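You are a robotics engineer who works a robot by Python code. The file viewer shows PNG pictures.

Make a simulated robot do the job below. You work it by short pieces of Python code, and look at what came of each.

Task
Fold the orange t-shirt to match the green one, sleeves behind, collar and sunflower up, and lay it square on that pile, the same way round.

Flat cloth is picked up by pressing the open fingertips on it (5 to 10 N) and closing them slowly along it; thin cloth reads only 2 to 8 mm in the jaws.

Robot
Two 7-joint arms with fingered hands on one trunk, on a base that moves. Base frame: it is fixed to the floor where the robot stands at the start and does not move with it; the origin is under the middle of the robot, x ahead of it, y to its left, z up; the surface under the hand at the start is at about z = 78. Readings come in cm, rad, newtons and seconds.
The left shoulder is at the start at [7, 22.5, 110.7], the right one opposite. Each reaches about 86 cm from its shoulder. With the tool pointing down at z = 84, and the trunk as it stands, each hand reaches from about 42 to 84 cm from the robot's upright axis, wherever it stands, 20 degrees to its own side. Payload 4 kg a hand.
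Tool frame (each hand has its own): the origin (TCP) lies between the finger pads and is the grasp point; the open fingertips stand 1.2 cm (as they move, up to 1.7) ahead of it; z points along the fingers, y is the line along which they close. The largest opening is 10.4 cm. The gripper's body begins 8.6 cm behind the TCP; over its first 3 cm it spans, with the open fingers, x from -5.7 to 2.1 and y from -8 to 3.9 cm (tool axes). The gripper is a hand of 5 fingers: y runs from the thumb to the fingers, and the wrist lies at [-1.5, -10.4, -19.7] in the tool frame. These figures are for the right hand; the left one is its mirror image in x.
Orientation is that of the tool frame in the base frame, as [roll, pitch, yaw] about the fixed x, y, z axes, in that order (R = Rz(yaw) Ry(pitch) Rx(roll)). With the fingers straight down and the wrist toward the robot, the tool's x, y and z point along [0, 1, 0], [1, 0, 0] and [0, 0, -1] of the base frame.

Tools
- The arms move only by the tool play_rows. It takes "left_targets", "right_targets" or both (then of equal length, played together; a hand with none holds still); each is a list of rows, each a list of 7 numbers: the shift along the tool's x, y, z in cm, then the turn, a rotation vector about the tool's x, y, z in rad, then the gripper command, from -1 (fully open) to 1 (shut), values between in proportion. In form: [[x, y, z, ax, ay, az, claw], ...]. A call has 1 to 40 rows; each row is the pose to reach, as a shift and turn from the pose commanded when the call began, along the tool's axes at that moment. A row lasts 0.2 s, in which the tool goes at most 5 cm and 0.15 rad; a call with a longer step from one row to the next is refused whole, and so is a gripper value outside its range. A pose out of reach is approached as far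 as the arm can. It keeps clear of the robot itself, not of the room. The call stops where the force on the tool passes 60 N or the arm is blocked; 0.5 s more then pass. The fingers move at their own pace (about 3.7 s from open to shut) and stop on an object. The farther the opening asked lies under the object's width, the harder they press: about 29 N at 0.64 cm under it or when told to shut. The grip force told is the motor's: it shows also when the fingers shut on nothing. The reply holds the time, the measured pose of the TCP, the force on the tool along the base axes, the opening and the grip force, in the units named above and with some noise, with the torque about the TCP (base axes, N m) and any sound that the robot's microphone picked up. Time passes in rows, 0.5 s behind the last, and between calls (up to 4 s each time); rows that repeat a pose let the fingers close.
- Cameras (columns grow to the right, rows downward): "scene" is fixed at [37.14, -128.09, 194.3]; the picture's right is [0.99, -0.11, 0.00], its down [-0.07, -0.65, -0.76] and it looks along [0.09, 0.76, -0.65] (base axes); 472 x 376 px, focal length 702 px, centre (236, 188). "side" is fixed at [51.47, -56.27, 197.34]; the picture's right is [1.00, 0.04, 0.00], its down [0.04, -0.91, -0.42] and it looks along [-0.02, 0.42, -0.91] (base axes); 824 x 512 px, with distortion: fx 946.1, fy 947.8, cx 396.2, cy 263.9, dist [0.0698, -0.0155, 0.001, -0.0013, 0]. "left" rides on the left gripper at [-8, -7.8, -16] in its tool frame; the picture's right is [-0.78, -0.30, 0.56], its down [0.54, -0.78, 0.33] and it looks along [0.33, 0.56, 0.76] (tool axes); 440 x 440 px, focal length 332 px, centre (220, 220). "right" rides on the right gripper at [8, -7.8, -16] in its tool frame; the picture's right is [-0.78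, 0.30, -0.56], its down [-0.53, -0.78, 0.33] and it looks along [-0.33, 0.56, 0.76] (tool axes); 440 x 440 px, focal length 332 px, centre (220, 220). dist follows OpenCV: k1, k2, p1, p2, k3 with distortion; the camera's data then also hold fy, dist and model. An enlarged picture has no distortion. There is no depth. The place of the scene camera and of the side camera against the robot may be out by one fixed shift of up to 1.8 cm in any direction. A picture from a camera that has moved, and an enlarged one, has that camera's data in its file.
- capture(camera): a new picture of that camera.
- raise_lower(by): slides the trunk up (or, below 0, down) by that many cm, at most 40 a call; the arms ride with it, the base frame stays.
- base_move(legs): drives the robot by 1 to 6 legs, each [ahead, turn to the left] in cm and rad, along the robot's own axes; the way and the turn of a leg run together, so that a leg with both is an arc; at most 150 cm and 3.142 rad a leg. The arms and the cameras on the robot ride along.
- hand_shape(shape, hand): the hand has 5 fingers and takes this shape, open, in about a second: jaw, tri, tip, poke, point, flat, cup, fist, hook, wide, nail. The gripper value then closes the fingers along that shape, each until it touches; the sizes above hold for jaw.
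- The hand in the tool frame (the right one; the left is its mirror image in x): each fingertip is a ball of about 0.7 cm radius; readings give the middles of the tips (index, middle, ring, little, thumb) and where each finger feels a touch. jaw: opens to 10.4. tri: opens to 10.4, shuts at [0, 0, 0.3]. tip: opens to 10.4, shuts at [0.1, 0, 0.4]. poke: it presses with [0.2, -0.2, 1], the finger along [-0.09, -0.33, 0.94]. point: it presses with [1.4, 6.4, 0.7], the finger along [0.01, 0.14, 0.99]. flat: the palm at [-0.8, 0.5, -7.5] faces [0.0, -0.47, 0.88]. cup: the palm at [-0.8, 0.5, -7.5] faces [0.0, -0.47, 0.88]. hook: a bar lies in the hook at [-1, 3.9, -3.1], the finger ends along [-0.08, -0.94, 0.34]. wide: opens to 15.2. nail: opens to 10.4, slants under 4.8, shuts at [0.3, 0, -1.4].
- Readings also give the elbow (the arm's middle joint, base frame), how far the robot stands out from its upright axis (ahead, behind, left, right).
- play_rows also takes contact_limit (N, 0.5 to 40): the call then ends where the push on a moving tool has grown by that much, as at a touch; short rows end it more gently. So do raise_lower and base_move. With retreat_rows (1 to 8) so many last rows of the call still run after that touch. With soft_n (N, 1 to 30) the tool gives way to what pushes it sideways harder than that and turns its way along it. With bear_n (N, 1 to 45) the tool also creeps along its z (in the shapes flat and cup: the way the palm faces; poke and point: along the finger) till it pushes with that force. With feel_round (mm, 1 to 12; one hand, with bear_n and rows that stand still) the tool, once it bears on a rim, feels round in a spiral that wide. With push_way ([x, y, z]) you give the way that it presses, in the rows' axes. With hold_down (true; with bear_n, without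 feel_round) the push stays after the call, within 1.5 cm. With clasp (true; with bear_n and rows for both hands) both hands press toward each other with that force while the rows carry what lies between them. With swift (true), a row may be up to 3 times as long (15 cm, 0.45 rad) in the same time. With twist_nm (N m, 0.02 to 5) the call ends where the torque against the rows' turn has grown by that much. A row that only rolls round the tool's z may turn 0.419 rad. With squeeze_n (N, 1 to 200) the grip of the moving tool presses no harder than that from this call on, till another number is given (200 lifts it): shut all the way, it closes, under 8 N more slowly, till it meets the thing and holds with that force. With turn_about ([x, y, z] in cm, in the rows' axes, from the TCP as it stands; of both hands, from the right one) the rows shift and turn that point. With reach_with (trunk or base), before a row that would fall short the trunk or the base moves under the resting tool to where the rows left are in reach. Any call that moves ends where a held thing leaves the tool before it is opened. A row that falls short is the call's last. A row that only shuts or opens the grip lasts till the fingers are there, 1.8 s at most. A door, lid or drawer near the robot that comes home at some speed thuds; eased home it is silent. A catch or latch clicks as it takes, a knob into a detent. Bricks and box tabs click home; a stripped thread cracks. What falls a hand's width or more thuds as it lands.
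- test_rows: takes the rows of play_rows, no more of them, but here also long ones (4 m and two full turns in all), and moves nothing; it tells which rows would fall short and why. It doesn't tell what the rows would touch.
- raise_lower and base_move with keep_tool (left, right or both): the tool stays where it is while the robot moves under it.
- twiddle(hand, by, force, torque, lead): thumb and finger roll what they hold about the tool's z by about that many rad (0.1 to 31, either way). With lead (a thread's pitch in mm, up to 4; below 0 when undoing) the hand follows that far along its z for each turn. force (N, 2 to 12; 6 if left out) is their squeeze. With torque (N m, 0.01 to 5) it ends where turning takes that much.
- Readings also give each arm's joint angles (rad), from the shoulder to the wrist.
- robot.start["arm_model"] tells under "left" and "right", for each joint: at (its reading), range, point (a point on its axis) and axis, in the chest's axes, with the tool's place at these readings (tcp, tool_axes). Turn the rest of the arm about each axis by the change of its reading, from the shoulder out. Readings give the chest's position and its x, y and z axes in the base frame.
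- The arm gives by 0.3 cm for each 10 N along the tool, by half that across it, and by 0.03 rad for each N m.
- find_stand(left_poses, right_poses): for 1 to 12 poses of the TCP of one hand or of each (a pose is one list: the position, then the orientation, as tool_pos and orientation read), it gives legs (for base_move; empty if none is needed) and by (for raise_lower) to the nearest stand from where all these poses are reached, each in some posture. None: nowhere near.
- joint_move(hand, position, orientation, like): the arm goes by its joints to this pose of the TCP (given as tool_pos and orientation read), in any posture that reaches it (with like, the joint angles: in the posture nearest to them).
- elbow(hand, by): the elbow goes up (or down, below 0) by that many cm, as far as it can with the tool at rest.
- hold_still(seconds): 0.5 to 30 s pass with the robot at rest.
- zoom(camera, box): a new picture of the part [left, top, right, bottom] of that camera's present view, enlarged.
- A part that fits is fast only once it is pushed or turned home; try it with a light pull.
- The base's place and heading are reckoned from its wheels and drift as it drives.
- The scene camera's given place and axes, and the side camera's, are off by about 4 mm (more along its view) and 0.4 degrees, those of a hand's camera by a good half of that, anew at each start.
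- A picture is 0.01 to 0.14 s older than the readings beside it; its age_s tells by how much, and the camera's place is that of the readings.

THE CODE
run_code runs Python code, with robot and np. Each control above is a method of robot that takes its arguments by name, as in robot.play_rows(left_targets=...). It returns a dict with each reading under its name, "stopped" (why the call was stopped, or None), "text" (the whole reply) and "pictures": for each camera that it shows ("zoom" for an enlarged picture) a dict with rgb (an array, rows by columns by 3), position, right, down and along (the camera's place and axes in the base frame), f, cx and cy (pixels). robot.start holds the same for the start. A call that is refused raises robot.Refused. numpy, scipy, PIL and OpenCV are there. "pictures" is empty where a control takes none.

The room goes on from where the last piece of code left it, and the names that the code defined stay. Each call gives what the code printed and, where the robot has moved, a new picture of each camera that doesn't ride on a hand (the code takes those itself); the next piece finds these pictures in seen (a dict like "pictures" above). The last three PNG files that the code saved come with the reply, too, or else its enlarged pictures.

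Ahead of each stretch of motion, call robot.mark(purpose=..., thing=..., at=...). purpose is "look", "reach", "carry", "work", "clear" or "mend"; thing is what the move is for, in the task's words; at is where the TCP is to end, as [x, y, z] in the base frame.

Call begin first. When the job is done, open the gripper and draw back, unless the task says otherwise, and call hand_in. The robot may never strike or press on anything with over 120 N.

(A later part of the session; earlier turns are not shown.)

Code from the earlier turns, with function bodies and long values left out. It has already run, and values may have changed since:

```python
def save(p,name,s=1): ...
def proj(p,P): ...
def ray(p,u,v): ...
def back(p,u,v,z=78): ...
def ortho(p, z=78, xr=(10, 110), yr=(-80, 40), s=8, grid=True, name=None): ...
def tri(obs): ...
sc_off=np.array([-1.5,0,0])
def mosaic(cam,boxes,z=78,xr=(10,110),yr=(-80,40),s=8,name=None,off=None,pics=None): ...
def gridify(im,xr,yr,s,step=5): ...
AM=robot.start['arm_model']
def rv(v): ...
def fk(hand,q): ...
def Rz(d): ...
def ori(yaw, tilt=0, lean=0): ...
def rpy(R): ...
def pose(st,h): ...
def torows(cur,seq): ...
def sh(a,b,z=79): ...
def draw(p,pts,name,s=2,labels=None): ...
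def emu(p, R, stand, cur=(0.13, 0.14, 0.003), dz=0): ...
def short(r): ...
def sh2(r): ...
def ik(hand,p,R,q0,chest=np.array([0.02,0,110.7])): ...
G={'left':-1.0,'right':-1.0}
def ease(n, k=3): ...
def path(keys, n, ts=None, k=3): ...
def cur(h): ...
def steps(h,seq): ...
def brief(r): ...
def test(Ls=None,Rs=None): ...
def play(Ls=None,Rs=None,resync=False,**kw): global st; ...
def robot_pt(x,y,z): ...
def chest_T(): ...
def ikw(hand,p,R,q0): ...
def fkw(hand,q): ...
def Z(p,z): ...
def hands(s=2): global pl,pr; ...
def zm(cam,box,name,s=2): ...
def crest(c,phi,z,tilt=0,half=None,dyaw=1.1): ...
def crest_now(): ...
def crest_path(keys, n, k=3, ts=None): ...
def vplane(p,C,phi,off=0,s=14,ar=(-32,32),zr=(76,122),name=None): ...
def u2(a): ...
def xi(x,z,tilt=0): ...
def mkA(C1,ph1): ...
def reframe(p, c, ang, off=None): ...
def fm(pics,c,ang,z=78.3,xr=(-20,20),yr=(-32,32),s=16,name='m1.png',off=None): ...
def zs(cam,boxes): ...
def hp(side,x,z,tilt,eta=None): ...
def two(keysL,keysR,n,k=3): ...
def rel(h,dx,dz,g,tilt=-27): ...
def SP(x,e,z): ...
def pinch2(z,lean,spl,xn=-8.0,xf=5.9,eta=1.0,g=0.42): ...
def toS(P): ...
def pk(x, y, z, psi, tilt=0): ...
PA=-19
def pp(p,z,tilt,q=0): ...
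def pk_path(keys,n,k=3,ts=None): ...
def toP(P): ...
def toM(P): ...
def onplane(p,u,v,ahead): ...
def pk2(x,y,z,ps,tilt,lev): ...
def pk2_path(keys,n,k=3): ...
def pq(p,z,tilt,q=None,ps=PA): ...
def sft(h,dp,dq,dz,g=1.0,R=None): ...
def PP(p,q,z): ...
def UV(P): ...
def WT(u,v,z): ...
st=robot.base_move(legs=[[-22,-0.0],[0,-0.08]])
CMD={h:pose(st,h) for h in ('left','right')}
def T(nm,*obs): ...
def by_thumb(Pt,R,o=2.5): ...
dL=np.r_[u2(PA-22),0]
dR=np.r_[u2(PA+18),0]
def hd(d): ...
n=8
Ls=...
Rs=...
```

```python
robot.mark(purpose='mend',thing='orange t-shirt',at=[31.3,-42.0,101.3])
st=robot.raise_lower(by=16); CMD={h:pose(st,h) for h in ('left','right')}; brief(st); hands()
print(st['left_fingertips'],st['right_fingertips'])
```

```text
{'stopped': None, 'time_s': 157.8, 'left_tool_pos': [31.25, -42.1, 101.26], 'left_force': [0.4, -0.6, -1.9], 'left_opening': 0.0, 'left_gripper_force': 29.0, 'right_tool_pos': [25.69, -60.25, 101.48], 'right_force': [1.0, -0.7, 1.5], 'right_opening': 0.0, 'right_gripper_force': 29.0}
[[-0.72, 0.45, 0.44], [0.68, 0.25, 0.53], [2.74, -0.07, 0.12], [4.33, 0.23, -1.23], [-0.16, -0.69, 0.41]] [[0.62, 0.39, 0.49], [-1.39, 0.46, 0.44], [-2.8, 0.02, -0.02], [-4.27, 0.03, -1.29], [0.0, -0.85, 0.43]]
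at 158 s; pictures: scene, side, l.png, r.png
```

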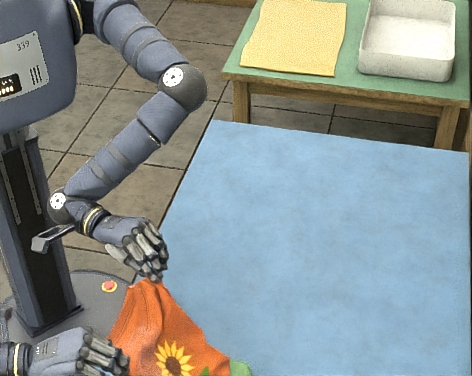

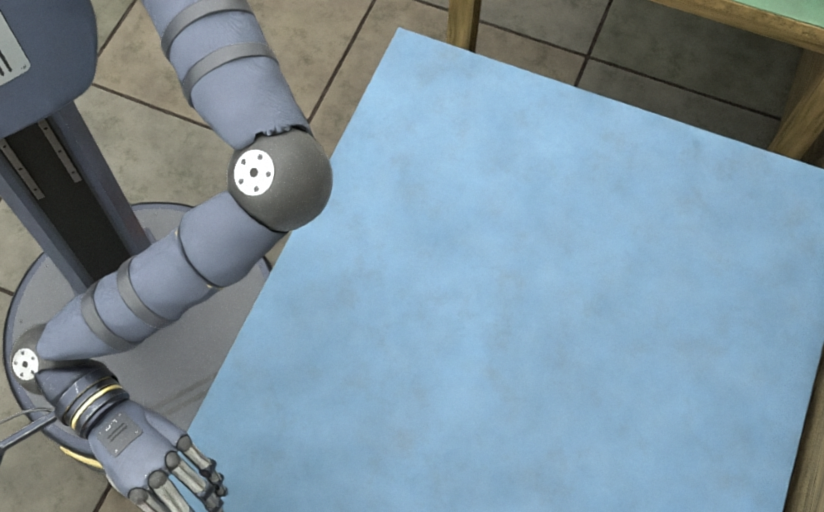

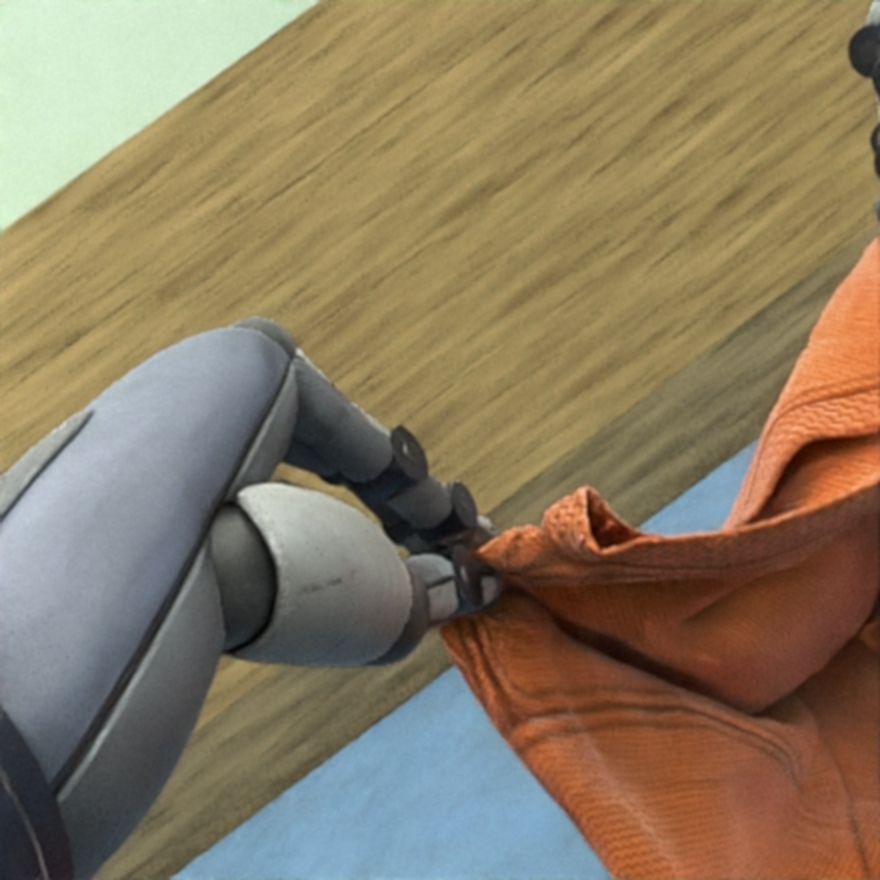

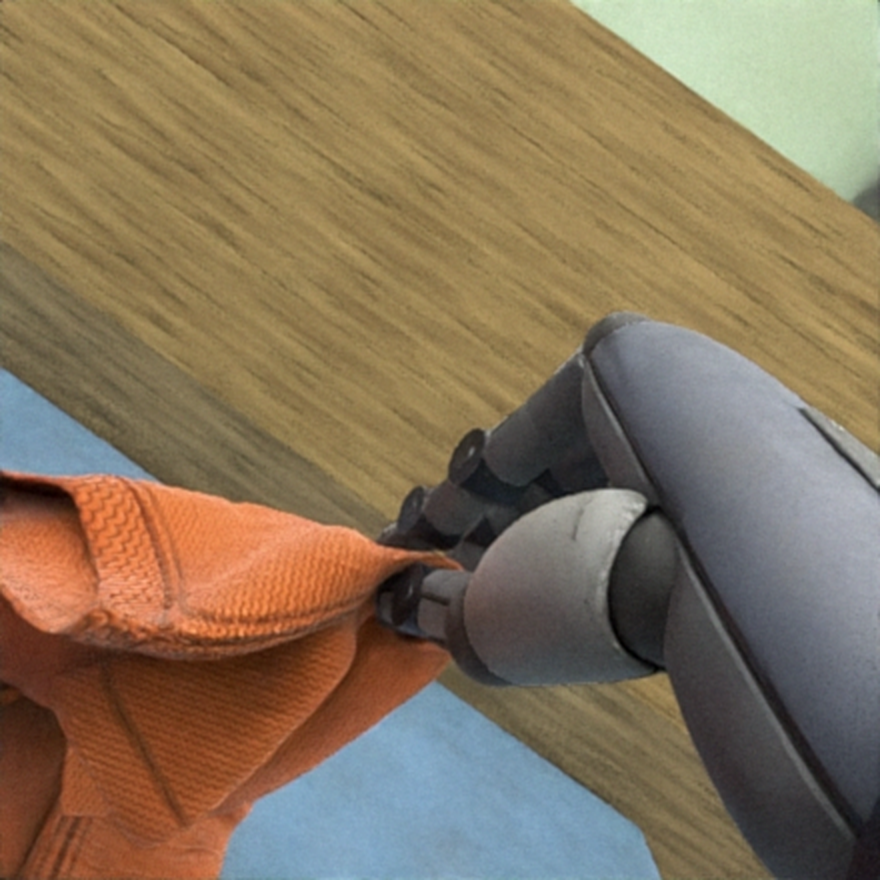

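```python
robot.mark(purpose='mend',thing='orange t-shirt',at=[31.3,-42.0,118.3])
st=robot.raise_lower(by=17); CMD={h:pose(st,h) for h in ('left','right')}; brief(st); hands()
print(st['left_fingertips'],st['right_fingertips'], st['trunk travel left (down, up)'])
print(st['left_joint angles'],st['right_joint angles'])
print(AM['left']['range'],AM['right']['range'])
```

```text
{'stopped': None, 'time_s': 160.9, 'left_tool_pos': [31.27, -42.11, 118.27], 'left_force': [1.5, -3.0, -1.5], 'left_opening': 0.0, 'left_gripper_force': 29.1, 'right_tool_pos': [25.65, -60.25, 118.49], 'right_force': [0.1, -1.6, 0.9], 'right_opening': 0.0, 'right_gripper_force': 29.1}
[[-0.72, 0.45, 0.44], [0.68, 0.25, 0.53], [2.74, -0.07, 0.12], [4.33, 0.23, -1.23], [-0.16, -0.69, 0.41]] [[0.62, 0.39, 0.49], [-1.39, 0.46, 0.44], [-2.8, 0.02, -0.02], [-4.27, 0.03, -1.29], [0.0, -0.85, 0.43]] [-93.3, 0.7]
[1.457, 0.003, -2.119, 1.648, 0.103, -1.92, 2.162] [0.853, 0.552, -0.747, 0.979, 2.416, -0.792, -1.587]
[[-1.15192, 2.96706], [-0.40143, 2.56563], [-2.56563, 2.56563], [0.03491, 2.51327], [-2.86234, 2.86234], [-2.00713, 2.00713], [-3.00197, 3.00197]] [[-1.15192, 2.96706], [-0.40143, 2.56563], [-2.56563, 2.56563], [0.03491, 2.51327], [-2.86234, 2.86234], [-2.00713, 2.00713], [-3.00197, 3.00197]]
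at 161 s; pictures: scene, side, l.png, r.png
```

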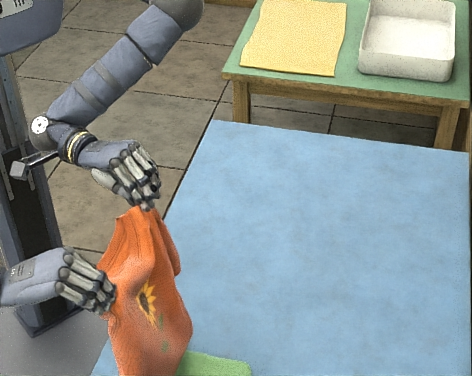

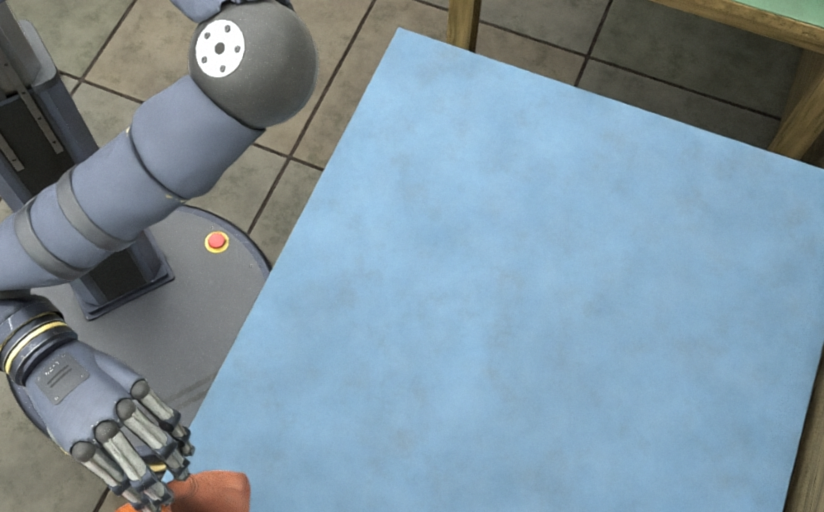

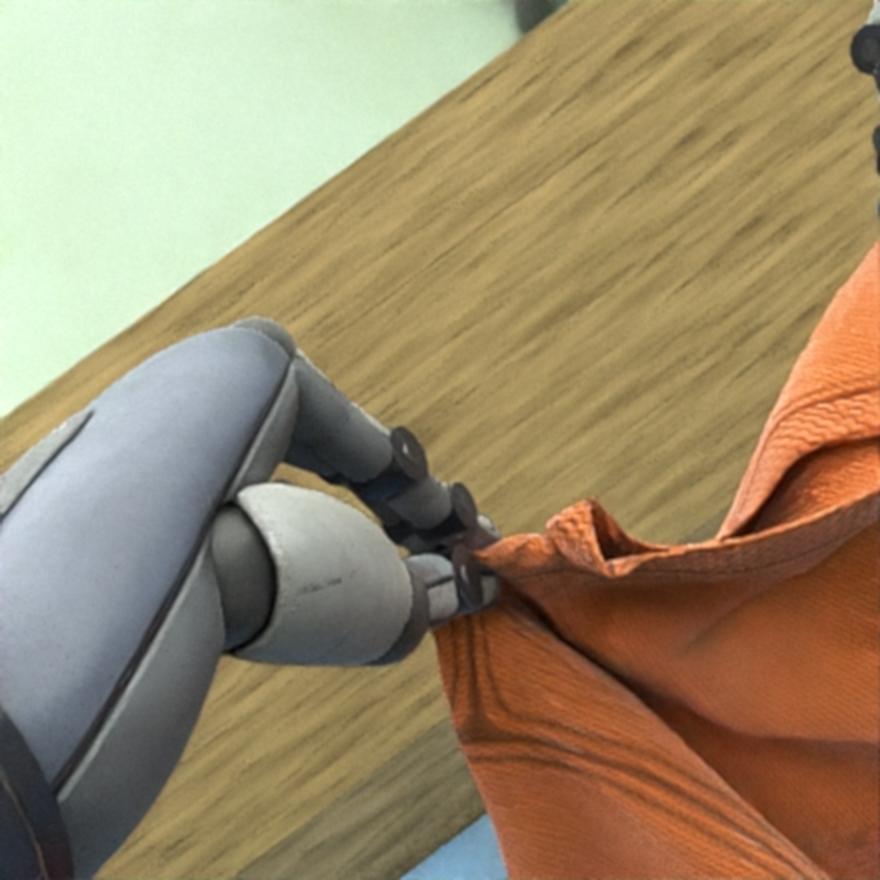

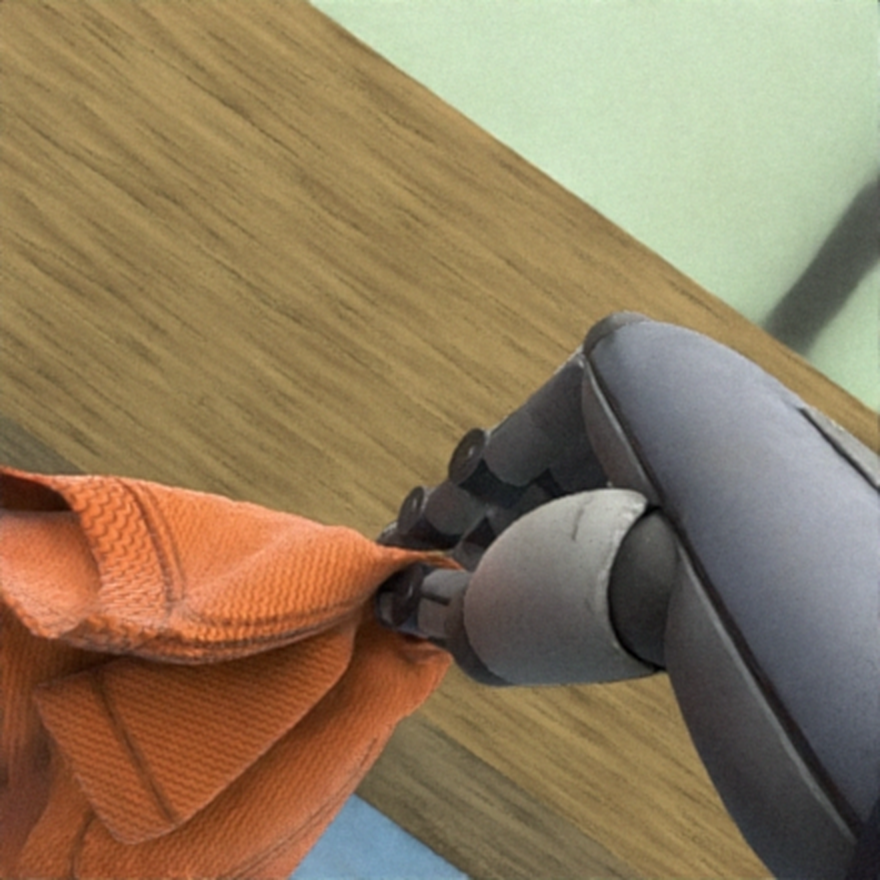

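```python
th=np.degrees(st['robot x, y, heading'][2]); print(th)
def mk(xf,zt,tilt,spl=15,yl=11.5,yr=-11.5,n=20):
    L1=(CMD['left'][0]+[-1.5,2,12],ori(PA-26,50),1); R1=(CMD['right'][0]+[-1.5,2,12],ori(PA+12,50),1)
    L2=(robot_pt(xf,yl,zt),ori(th-spl,tilt),1); R2=(robot_pt(xf,yr,zt),ori(th+spl,tilt),1)
    ts=[0,.4,1]
    return path([(*CMD['left'],1),L1,L2],n,ts),path([(*CMD['right'],1),R1,R2],n,ts)
for xf,zt,tilt in ((55,133,50),(58,133,45),(60,133,50)):
    Ls,Rs=mk(xf,zt,tilt); print(xf,zt,tilt); test(Ls,Rs)
    print([round(float(np.linalg.norm(a[0]-b[0])),1) for a,b in zip(Ls,Rs)])
    print([round(float(np.linalg.norm(a[0]+a[1]@[-8.5,-8.7,-17.3]-b[0]-b[1]@[8.5,-8.7,-17.3])),1) for a,b in zip(Ls,Rs)])
```

```text
-57.467666851621566
55 133 50
L steps (np.float64(2.27), 0.047)
R steps (np.float64(2.26), 0.061)
ok
[19.0, 19.0, 18.9, 18.9, 18.9, 18.9, 19.0, 19.0, 19.0, 19.0, 19.0, 19.0, 19.1, 19.4, 19.8, 20.4, 21.3, 22.1, 22.7, 23.0]
[15.8, 15.8, 15.7, 15.6, 15.5, 15.4, 15.3, 15.3, 15.1, 14.8, 14.6, 14.3, 14.1, 14.1, 14.2, 14.5, 15.0, 15.6, 16.1, 16.3]
58 133 45
L steps (np.float64(2.27), 0.048)
R steps (np.float64(2.26), 0.061)
ok
[19.0, 19.0, 19.1, 19.1, 19.1, 19.0, 19.0, 19.0, 19.0, 18.9, 18.9, 18.9, 19.1, 19.3, 19.7, 20.4, 21.3, 22.1, 22.7, 23.0]
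[15.9, 15.8, 15.8, 15.7, 15.6, 15.5, 15.4, 15.3, 15.0, 14.7, 14.4, 14.2, 14.0, 13.9, 14.0, 14.3, 14.8, 15.4, 15.8, 16.1]
60 133 50
L steps (np.float64(2.27), 0.047)
R steps (np.float64(2.27), 0.061)
ok
[19.0, 19.1, 19.1, 19.1, 19.1, 19.1, 19.1, 19.0, 18.9, 18.9, 18.8, 18.9, 19.0, 19.2, 19.7, 20.4, 21.2, 22.1, 22.7, 23.0]
[15.9, 15.9, 15.8, 15.8, 15.7, 15.6, 15.4, 15.3, 15.0, 14.7, 14.4, 14.2, 14.0, 13.9, 14.1, 14.4, 15.0, 15.6, 16.1, 16.3]
at 162 s; pictures: scene, side
```

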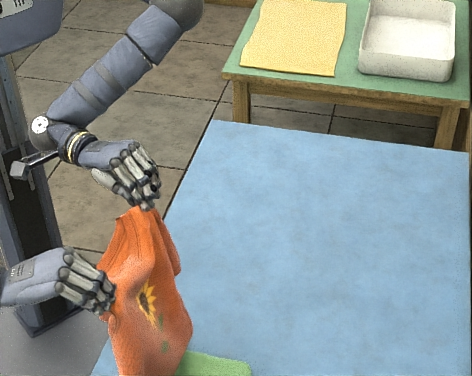

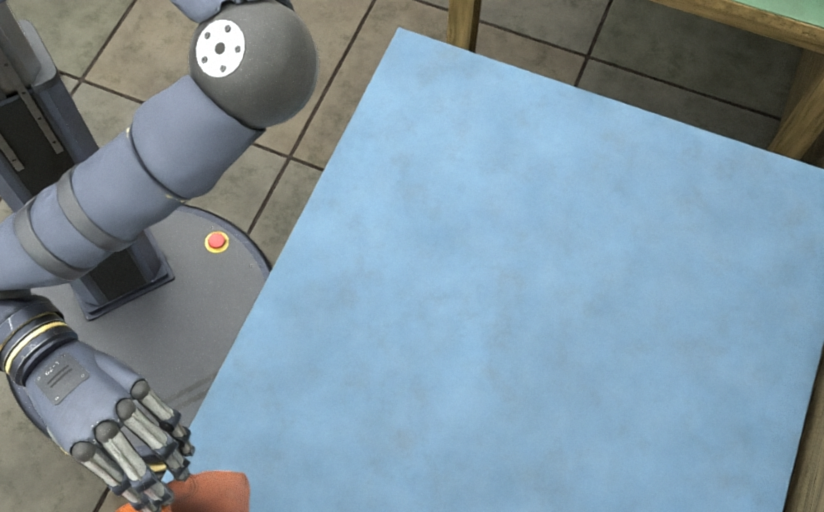

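```python
Ls,Rs=mk(55,133,50,spl=15,yl=10.7,yr=-10.7,n=18)
robot.mark(purpose='mend',thing='orange t-shirt',at=[float(x) for x in Ls[-1][0]])
if test(Ls,Rs):
    play(Ls,Rs)
    print(st['left_fingertips'],st['right_fingertips'])
    hands()
    zm('scene',[20,60,300,376],'s.png',2)
```

```text
L steps (np.float64(2.52), 0.053)
R steps (np.float64(2.51), 0.069)
ok
{'stopped': None, 'time_s': 166.7, 'left_tool_pos': [39.05, -32.62, 133.06], 'left_force': [0.9, -0.6, -2.2], 'left_opening': 0.0, 'left_gripper_force': 28.7, 'right_tool_pos': [20.92, -44.22, 133.2], 'right_force': [0.8, -1.2, 0.1], 'right_opening': 0.0, 'right_gripper_force': 29.2}
wall 79.5
[[-0.7, 0.42, 0.46], [0.68, 0.25, 0.53], [2.74, -0.07, 0.12], [4.35, 0.03, -1.17], [-0.16, -0.69, 0.41]] [[0.61, 0.47, 0.52], [-1.28, 0.31, 0.42], [-2.8, 0.02, -0.02], [-4.27, 0.03, -1.29], [-0.02, -0.76, 0.45]]
at 168 s; pictures: scene, side, l.png, r.png, s.png
```

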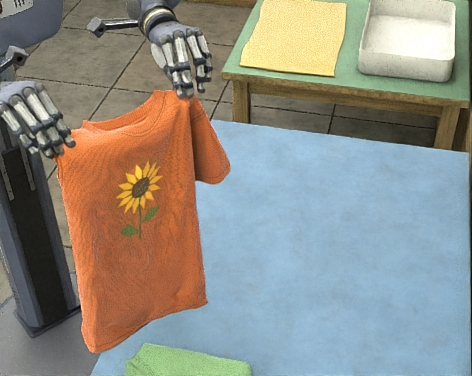

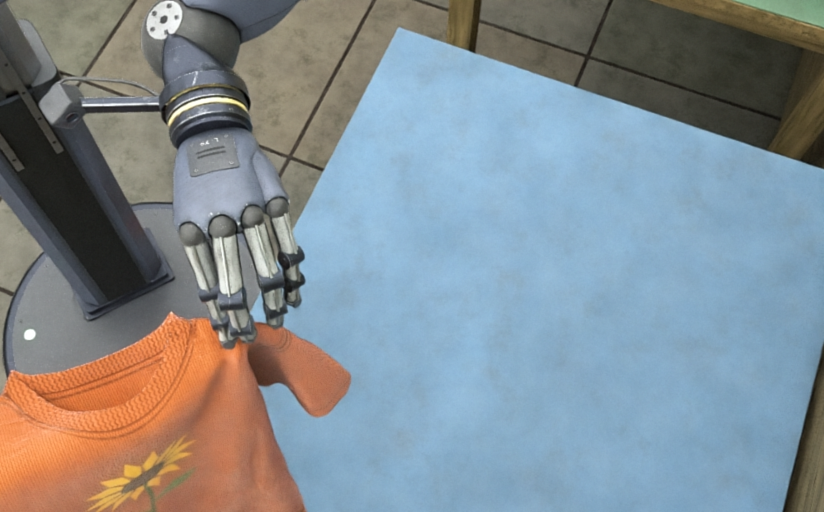

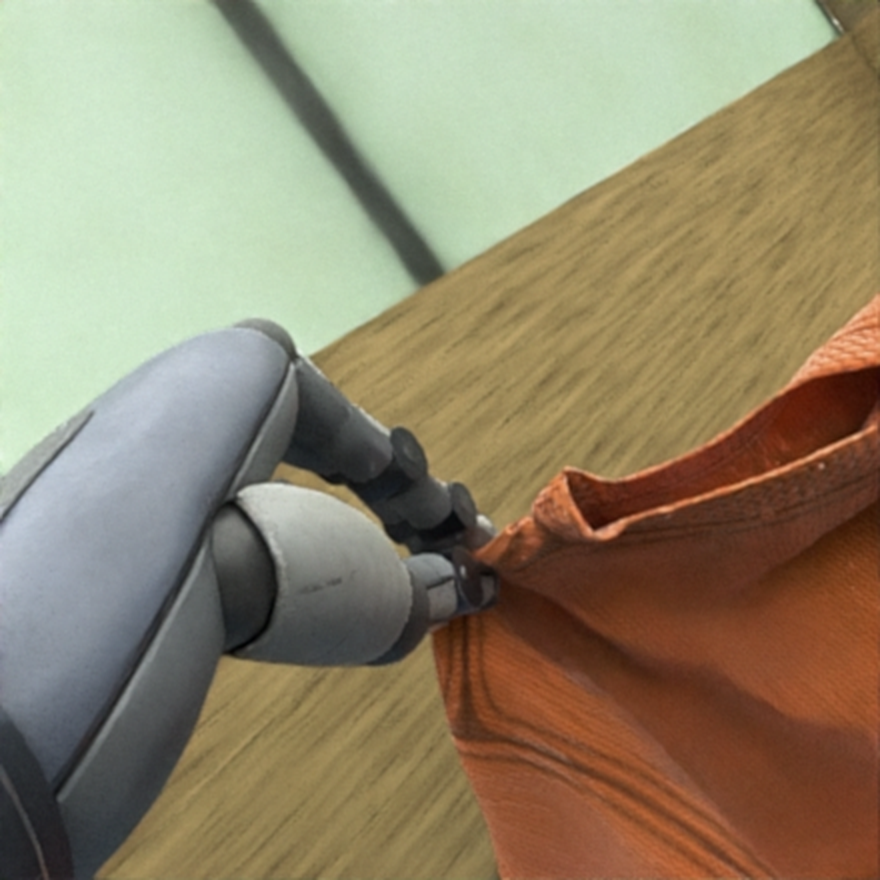

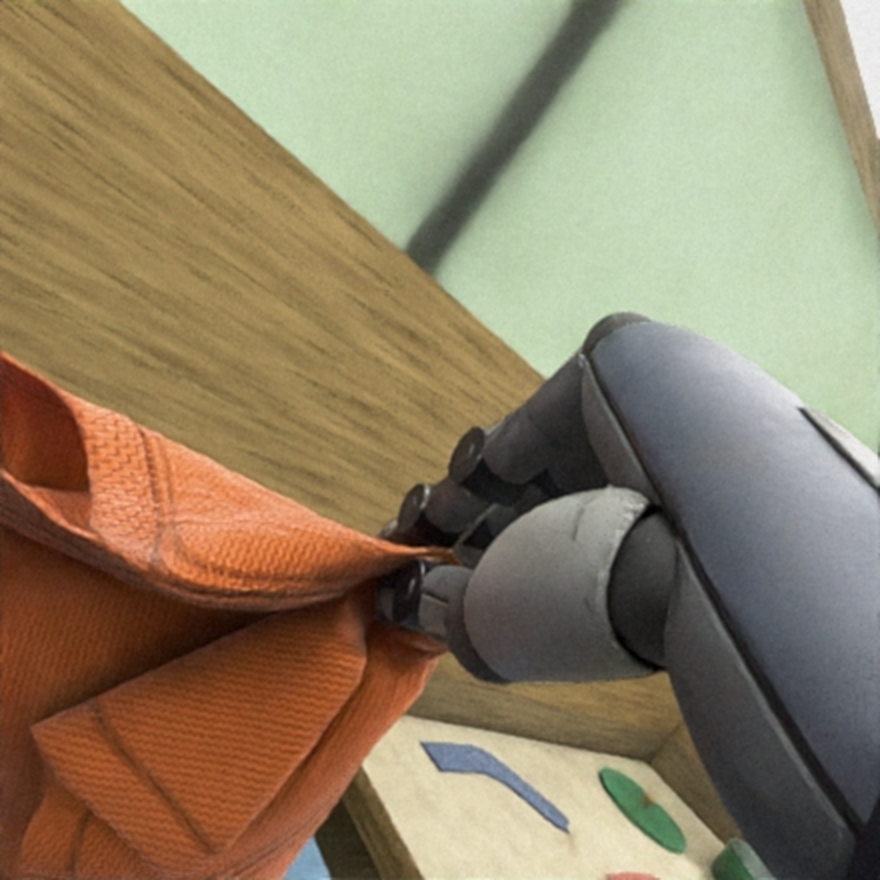

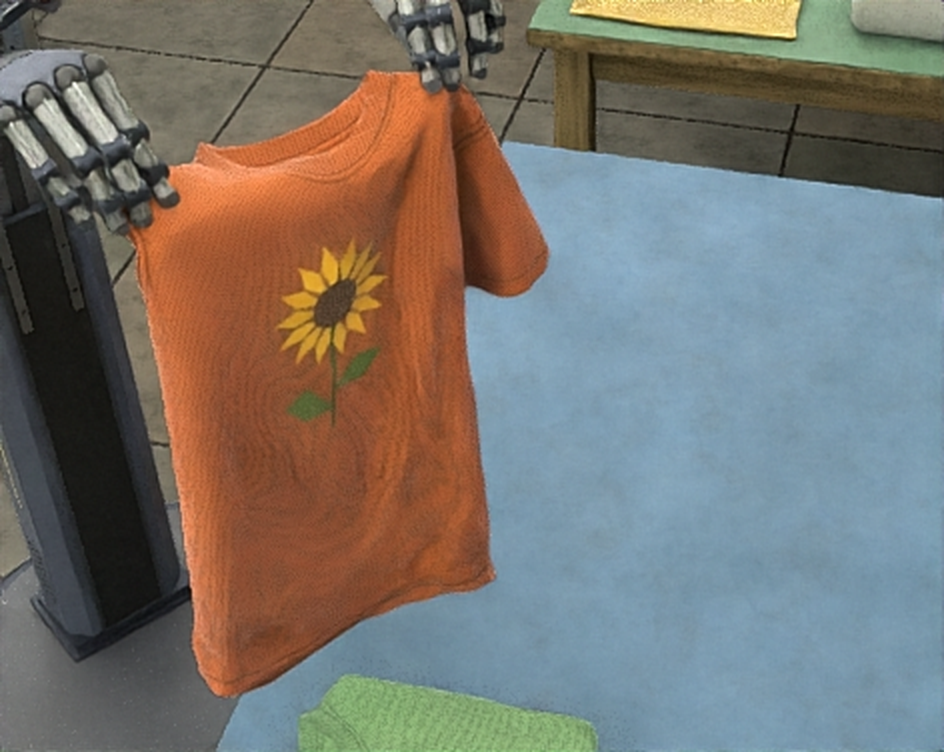

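```python
th=np.degrees(st['robot x, y, heading'][2])
def both(keys,n,ts=None,k=3):
    # keys: (x ahead, y mid, z, tilt, splay, half width) in the robot's frame
    th=np.degrees(st['robot x, y, heading'][2])
    KL=[(*CMD['left'],G['left'])]+[(robot_pt(x,y+w,z),ori(th-s,t),1) for x,y,z,t,s,w in keys]
    KR=[(*CMD['right'],G['right'])]+[(robot_pt(x,y-w,z),ori(th+s,t),1) for x,y,z,t,s,w in keys]
    if ts is None:
        d=np.linalg.norm(np.diff([q[0] for q in KL],axis=0),axis=1); ts=np.r_[0,np.cumsum(d)]/d.sum()
    return path(KL,n,ts,k),path(KR,n,ts,k)
for x,z,t,s in ((45,120,30,15),(40,120,25,20),(36,118,20,25),(32,115,15,30),(30,112,10,35)):
    print(x,z,t,s); test(*both([(x,0,z,t,s,10.7)],14))
```

```text
45 120 30 15
L steps (np.float64(1.49), 0.032)
R steps (np.float64(1.49), 0.032)
ok
40 120 25 20
L steps (np.float64(1.8), 0.04)
R steps (np.float64(1.8), 0.04)
{'left hand would fall short': 'row 8, 9, 10, 11, 12, 13, 14 (row 8: joint 4 at its end (1 is at the shoulder); short by 1.9 cm and 0.035 rad; the last pose is in reach with the trunk moved by -30.0 cm; with reach_with the robot looks for a place from which the rows are in reach)', 'right hand would fall short': 'row 8, 9, 10, 11, 12, 13, 14 (row 8: joint 4 at its end (1 is at the shoulder); short by 1.9 cm and 0.035 rad; the last pose is in reach with the trunk moved by -30.0 cm; with reach_with the robot looks for a place from which the rows are in reach)'}
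36 118 20 25
L steps (np.float64(2.2), 0.05)
R steps (np.float64(2.2), 0.05)
{'left hand would fall short': 'row 6, 7, 8, 9, 10, 11, 12, 13, 14 (row 6: joint 4 at its end (1 is at the shoulder); short by 0.8 cm and 0.017 rad; the last pose is in reach with the trunk moved by -30.0 cm; with reach_with the robot looks for a place from which the rows are in reach)', 'right hand would fall short': 'row 6, 7, 8, 9, 10, 11, 12, 13, 14 (row 6: joint 4 at its end (1 is at the shoulder); short by 0.8 cm and 0.017 rad; the last pose is in reach with the trunk moved by -30.0 cm; with reach_with the robot looks for a place from which the rows are in reach)'}
32 115 15 30
L steps (np.float64(2.66), 0.06)
R steps (np.float64(2.66), 0.06)
{'left hand would fall short': 'row 6, 7, 8, 9, 10, 11, 12, 13, 14 (row 6: joint 4 at its end (1 is at the shoulder); short by 2.7 cm and 0.052 rad; the last pose is in reach with the trunk moved by -35.0 cm; with reach_with the robot looks for a place from which the rows are in reach)', 'right hand would fall short': 'row 6, 7, 8, 9, 10, 11, 12, 13, 14 (row 6: joint 4 at its end (1 is at the shoulder); short by 2.7 cm and 0.052 rad; the last pose is in reach with the trunk moved by -35.0 cm; with reach_with the robot looks for a place from which the rows are in reach)'}
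30 112 10 35
L steps (np.float64(2.97), 0.071)
R steps (np.float64(2.97), 0.071)
{'left hand would fall short': 'row 6, 7, 8, 9, 10, 11, 12, 13, 14 (row 6: joint 4 at its end (1 is at the shoulder); short by 3.1 cm and 0.07 rad; the last pose is in reach with the trunk moved by -35.0 cm; with reach_with the robot looks for a place from which the rows are in reach)', 'right hand would fall short': 'row 5, 6, 7, 8, 9, 10, 11, 12, 13, 14 (row 5: joint 4 at its end (1 is at the shoulder); short by 0.4 cm and 0.0 rad; the last pose is in reach with the trunk moved by -35.0 cm; with reach_with the robot looks for a place from which the rows are in reach)'}
at 169 s; pictures: scene, side
```

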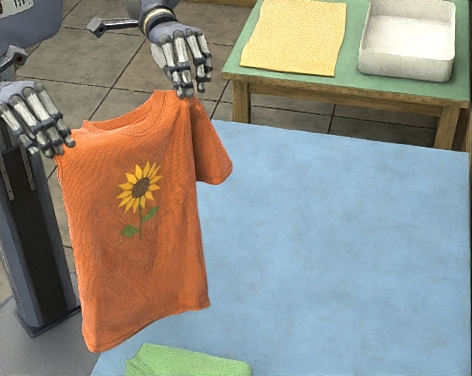

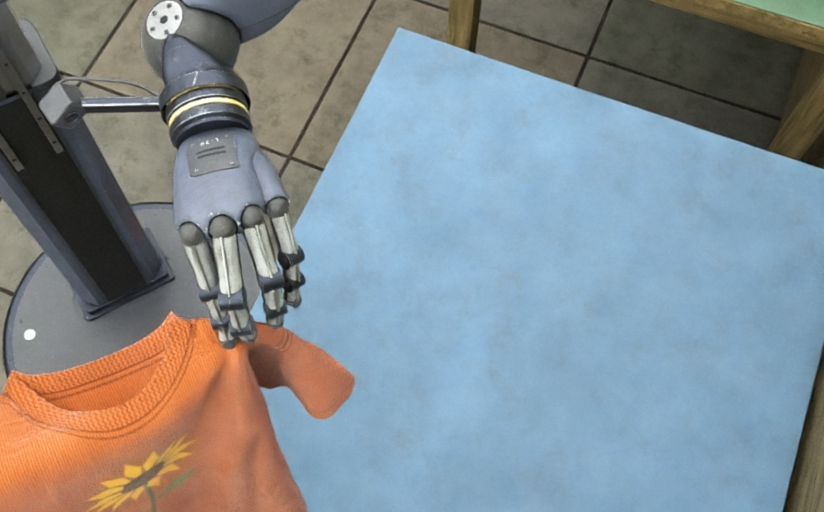

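```python
th0=st['robot x, y, heading'][2]
robot.mark(purpose='mend',thing='orange t-shirt',at=[float(x) for x in WT(37,23.5,133)])
st=robot.base_move(legs=[[-17,float(np.radians(-20)-th0)]]); CMD={h:pose(st,h) for h in ('left','right')}; brief(st)
print(st['robot x, y, heading'],UV(st['robot x, y, heading'][:2]+[0]),UV(CMD['left'][0]),UV(CMD['right'][0]))
hands()
zm('scene',[60,20,340,336],'s.png',2)
```

```text
{'stopped': None, 'time_s': 171.7, 'left_tool_pos': [42.56, 11.15, 133.09], 'left_force': [2.1, 0.2, -2.5], 'left_opening': 0.0, 'left_gripper_force': 29.3, 'right_tool_pos': [35.78, -9.24, 133.22], 'right_force': [-0.1, -1.4, 1.6], 'right_opening': 0.0, 'right_gripper_force': 28.9}
[-13.39, 18.33, -0.322] [-18.9  12.6] [36.2 25. ] [36.8  3.6]
at 173 s; pictures: scene, side, l.png, r.png, s.png
```

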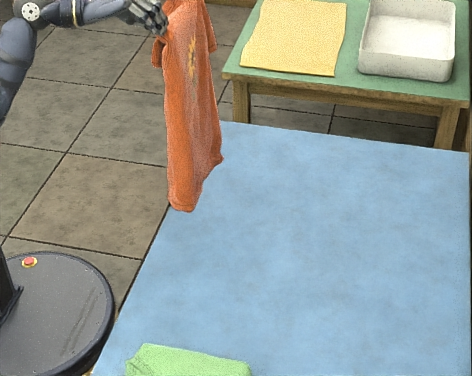

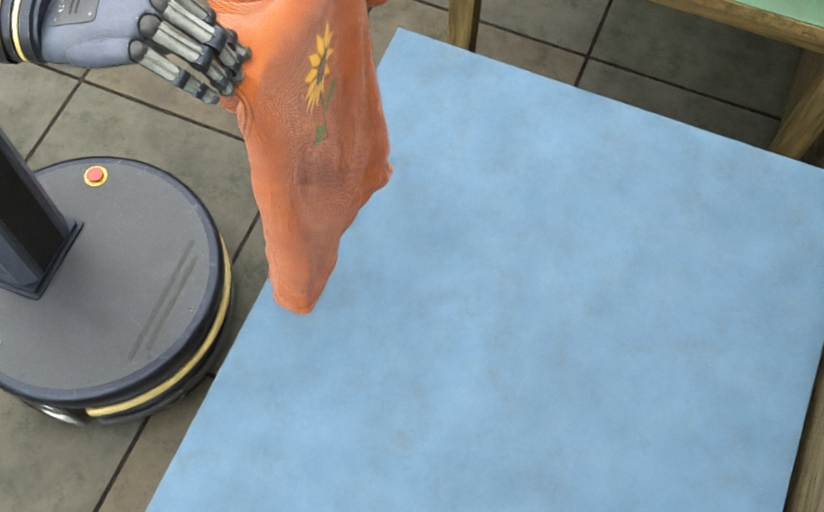

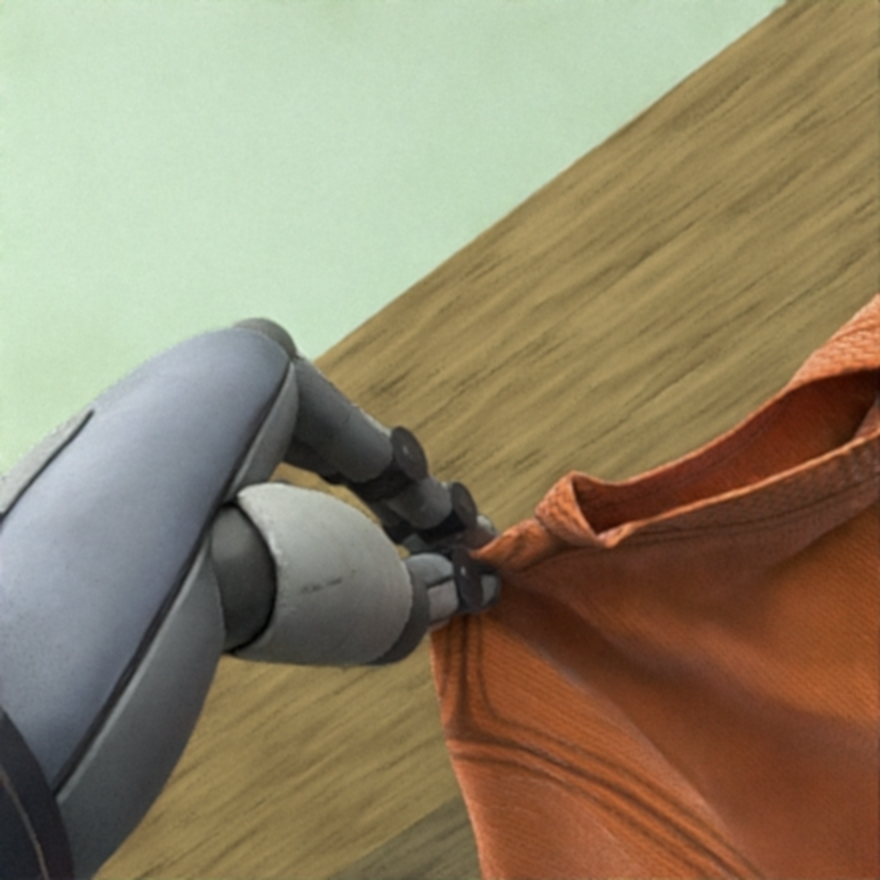

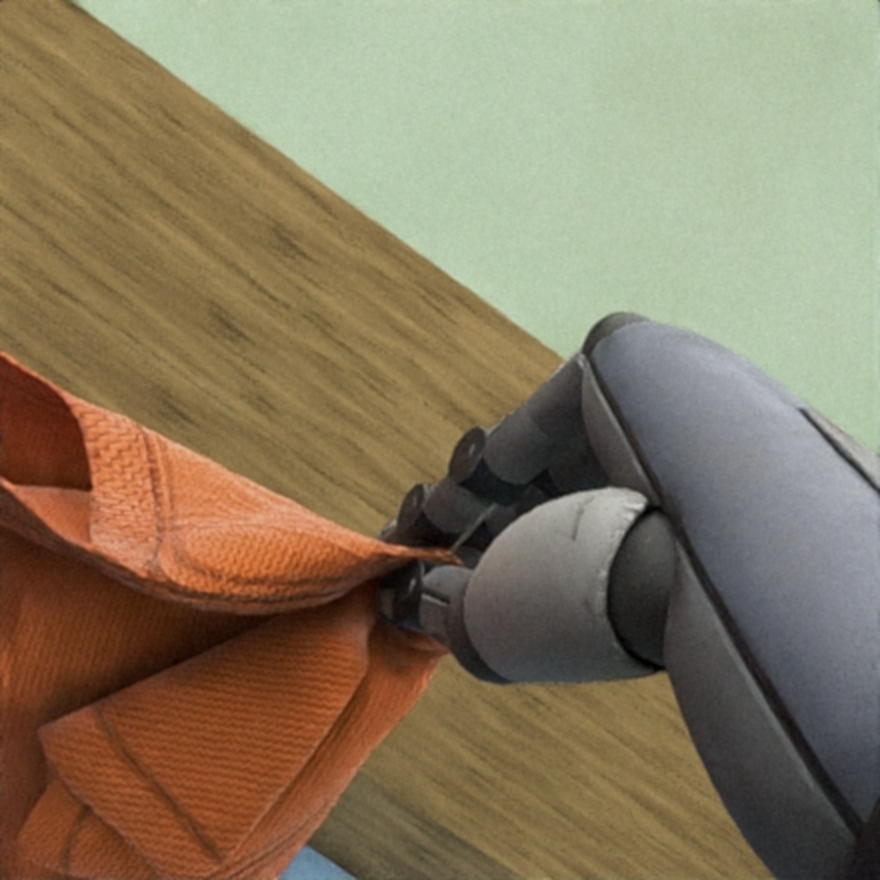

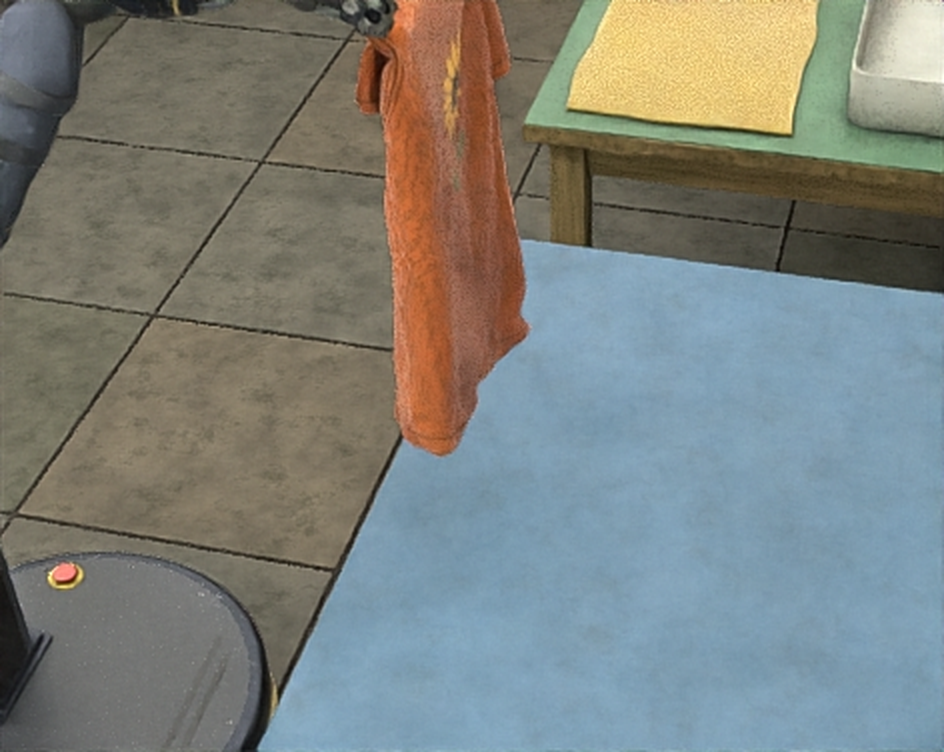

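```python
ps=seen['side']; pc=seen['scene']
for a,b in (((303,314),(191,211)),((392,173),(223,160)),((274,300),(170,205)),((340,238),(203,182))):
    X,r=tri([(ps,*a),(pc,*b,sc_off)]); print(X,r,UV(X))
def bothT(keys,n,ts=None,k=3):
    # keys in table frame: (u, v mid, z, tilt, splayL, splayR, half width)
    KL=[(*CMD['left'],G['left'])]+[(WT(u,v+w,z),ori(-20-sl,t),1) for u,v,z,t,sl,sr,w in keys]
    KR=[(*CMD['right'],G['right'])]+[(WT(u,v-w,z),ori(-20+sr,t),1) for u,v,z,t,sl,sr,w in keys]
    if ts is None:
        d=np.linalg.norm(np.diff([q[0] for q in KL],axis=0),axis=1); ts=np.r_[0,np.cumsum(d)]/d.sum()
    return path(KL,n,ts,k),path(KR,n,ts,k)
for u,z,t,s in ((25,128,30,15),(25,125,25,18),(24,122,20,20),(25,110,20,20),(25,100,20,20)):
    print(u,z,t,s); test(*bothT([(u,14.0,z,t,s,s,10.8)],14))
```

```text
[ 38.49 -14.39  91.05] [0.11 0.11] [41.1 -0.4]
[47.95  8.33 86.55] [0.14 0.14] [42.2 24.2]
[ 34.47 -12.86  91.71] [0.36 0.36] [36.8 -0.3]
[42.03 -3.32 89.73] [0. 0.] [40.6 11.3]
25 128 30 15
L steps (np.float64(1.12), 0.032)
R steps (np.float64(1.17), 0.032)
{'left hand would fall short': 'row 8, 9, 10, 11, 12, 13, 14 (row 8: joint 4 at its end (1 is at the shoulder); short by 0.6 cm and 0.017 rad; the last pose is in reach with the trunk moved by -20.0 cm; with reach_with the robot looks for a place from which the rows are in reach)', 'right hand would fall short': 'row 8, 9, 10, 11, 12, 13, 14 (row 8: joint 4 at its end (1 is at the shoulder); short by 1.1 cm and 0.035 rad; the last pose is in reach with the trunk moved by -20.0 cm; with reach_with the robot looks for a place from which the rows are in reach)'}
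25 125 25 18
L steps (np.float64(1.25), 0.04)
R steps (np.float64(1.31), 0.04)
{'left hand would fall short': 'row 9, 10, 11, 12, 13, 14 (row 9: joint 4 at its end (1 is at the shoulder); short by 0.4 cm and 0.017 rad; the last pose is in reach with the trunk moved by -20.0 cm; with reach_with the robot looks for a place from which the rows are in reach)', 'right hand would fall short': 'row 9, 10, 11, 12, 13, 14 (row 9: joint 4 at its end (1 is at the shoulder); short by 1.3 cm and 0.035 rad; the last pose is in reach with the trunk moved by -20.0 cm; with reach_with the robot looks for a place from which the rows are in reach)'}
24 122 20 20
L steps (np.float64(1.5), 0.049)
R steps (np.float64(1.55), 0.048)
{'left hand would fall short': 'row 10, 11, 12, 13, 14 (row 10: joint 4 at its end (1 is at the shoulder); short by 0.8 cm and 0.017 rad; the last pose is in reach with the trunk moved by -20.0 cm; with reach_with the robot looks for a place from which the rows are in reach)', 'right hand would fall short': 'row 9, 10, 11, 12, 13, 14 (row 9: joint 4 at its end (1 is at the shoulder); short by 0.9 cm and 0.017 rad; the last pose is in reach with the trunk moved by -20.0 cm; with reach_with the robot looks for a place from which the rows are in reach)'}
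25 110 20 20
L steps (np.float64(2.33), 0.049)
R steps (np.float64(2.37), 0.048)
ok
25 100 20 20
L steps (np.float64(3.18), 0.049)
R steps (np.float64(3.2), 0.048)
ok
at 175 s; pictures: scene, side
```

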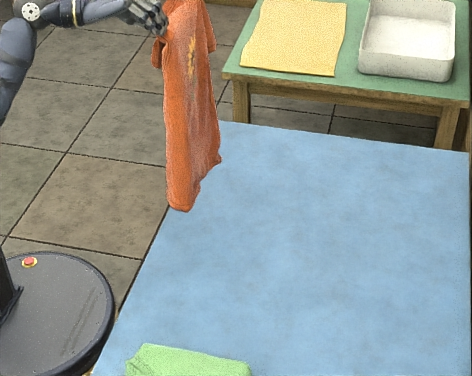

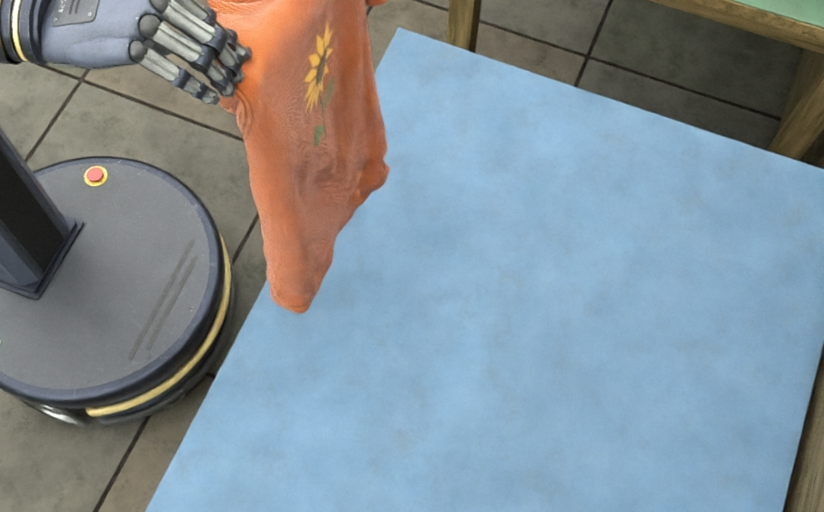

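```python
for t,s,u in ((15,18,25),(10,18,24.5),(5,20,24),(0,20,24)):
    Ls,Rs=bothT([(u+2.5,14.0,129,t+6,s,s,10.8),(u,14,123,t,s,s,10.8),(u+.5,14,116,t,s,s,10.8)],14)
    print(t,s,u); test(Ls,Rs)
    print([round(float(np.linalg.norm(a[0]+a[1]@[-8.5,-8.7,-17.3]-b[0]-b[1]@[8.5,-8.7,-17.3])),1) for a,b in zip(Ls,Rs)])
```

```text
15 18 25
L steps (np.float64(2.26), 0.112)
R steps (np.float64(2.36), 0.111)
{'right hand would fall short': 'row 7, 8, 9 (row 7: joint 4 at its end (1 is at the shoulder); short by 1.0 cm and 0.017 rad; another posture of the arm reaches the last pose; with reach_with the robot looks for a place from which the rows are in reach)'}
[14.9, 15.0, 15.0, 14.9, 14.7, 14.3, 14.0, 13.7, 13.4, 13.4, 13.4, 13.4, 13.4, 13.4]
10 18 24.5
L steps (np.float64(2.29), 0.127)
R steps (np.float64(2.42), 0.127)
ok
[14.9, 14.9, 14.9, 14.7, 14.3, 13.7, 13.3, 13.0, 12.7, 12.6, 12.6, 12.6, 12.6, 12.6]
5 20 24
L steps (np.float64(2.34), 0.143)
R steps (np.float64(2.48), 0.142)
ok
[15.0, 15.1, 15.1, 15.0, 14.6, 14.0, 13.5, 13.1, 12.7, 12.6, 12.6, 12.6, 12.6, 12.6]
0 20 24
L steps (np.float64(2.34), 0.161)
R steps (np.float64(2.48), 0.161)
ok
[14.9, 15.0, 15.0, 14.7, 14.0, 13.1, 12.5, 12.1, 11.7, 11.6, 11.6, 11.6, 11.6, 11.6]
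at 175 s; pictures: scene, side
```

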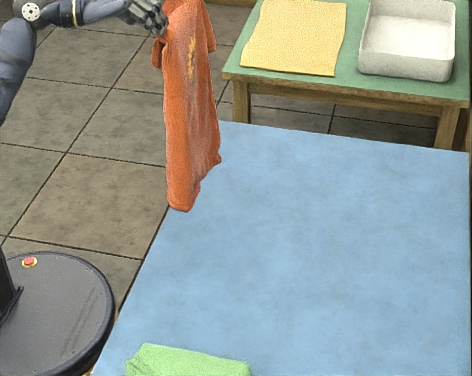

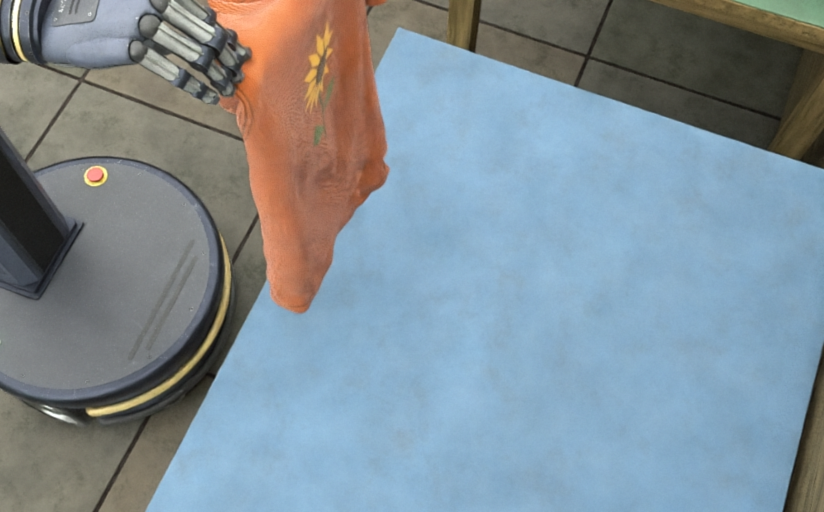

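```python
t,s,u=8,20,24.2
Ls,Rs=bothT([(u+2.0,14.0,129.5,t+4,s,s,10.8),(u,14,124,t,s,s,10.8),(u+.5,14,116,t,s,s,10.8)],16)
robot.mark(purpose='mend',thing='orange t-shirt',at=[float(x) for x in Ls[-1][0]])
if test(Ls,Rs):
    play(Ls,Rs)
    print(st['left_fingertips'],st['right_fingertips'],st['trunk travel left (down, up)'])
    hands()
```

```text
L steps (np.float64(2.1), 0.119)
R steps (np.float64(2.24), 0.119)
ok
{'stopped': None, 'time_s': 178.4, 'left_tool_pos': [31.74, 14.83, 115.98], 'left_force': [-0.3, 0.4, 0.6], 'left_opening': 0.0, 'left_gripper_force': 29.1, 'right_tool_pos': [24.37, -5.48, 115.96], 'right_force': [-0.4, 1.1, -0.1], 'right_opening': 0.0, 'right_gripper_force': 28.7}
wall 55.1
[[-0.7, 0.52, 0.42], [0.66, 0.44, 0.49], [2.74, -0.07, 0.12], [4.35, 0.03, -1.17], [-0.08, -0.61, 0.44]] [[0.76, 0.53, 0.52], [-1.29, 0.16, 0.39], [-2.8, 0.02, -0.02], [-4.27, 0.03, -1.29], [-0.02, -0.76, 0.45]] [-93.3, 0.7]
at 179 s; pictures: scene, side, l.png, r.png
```

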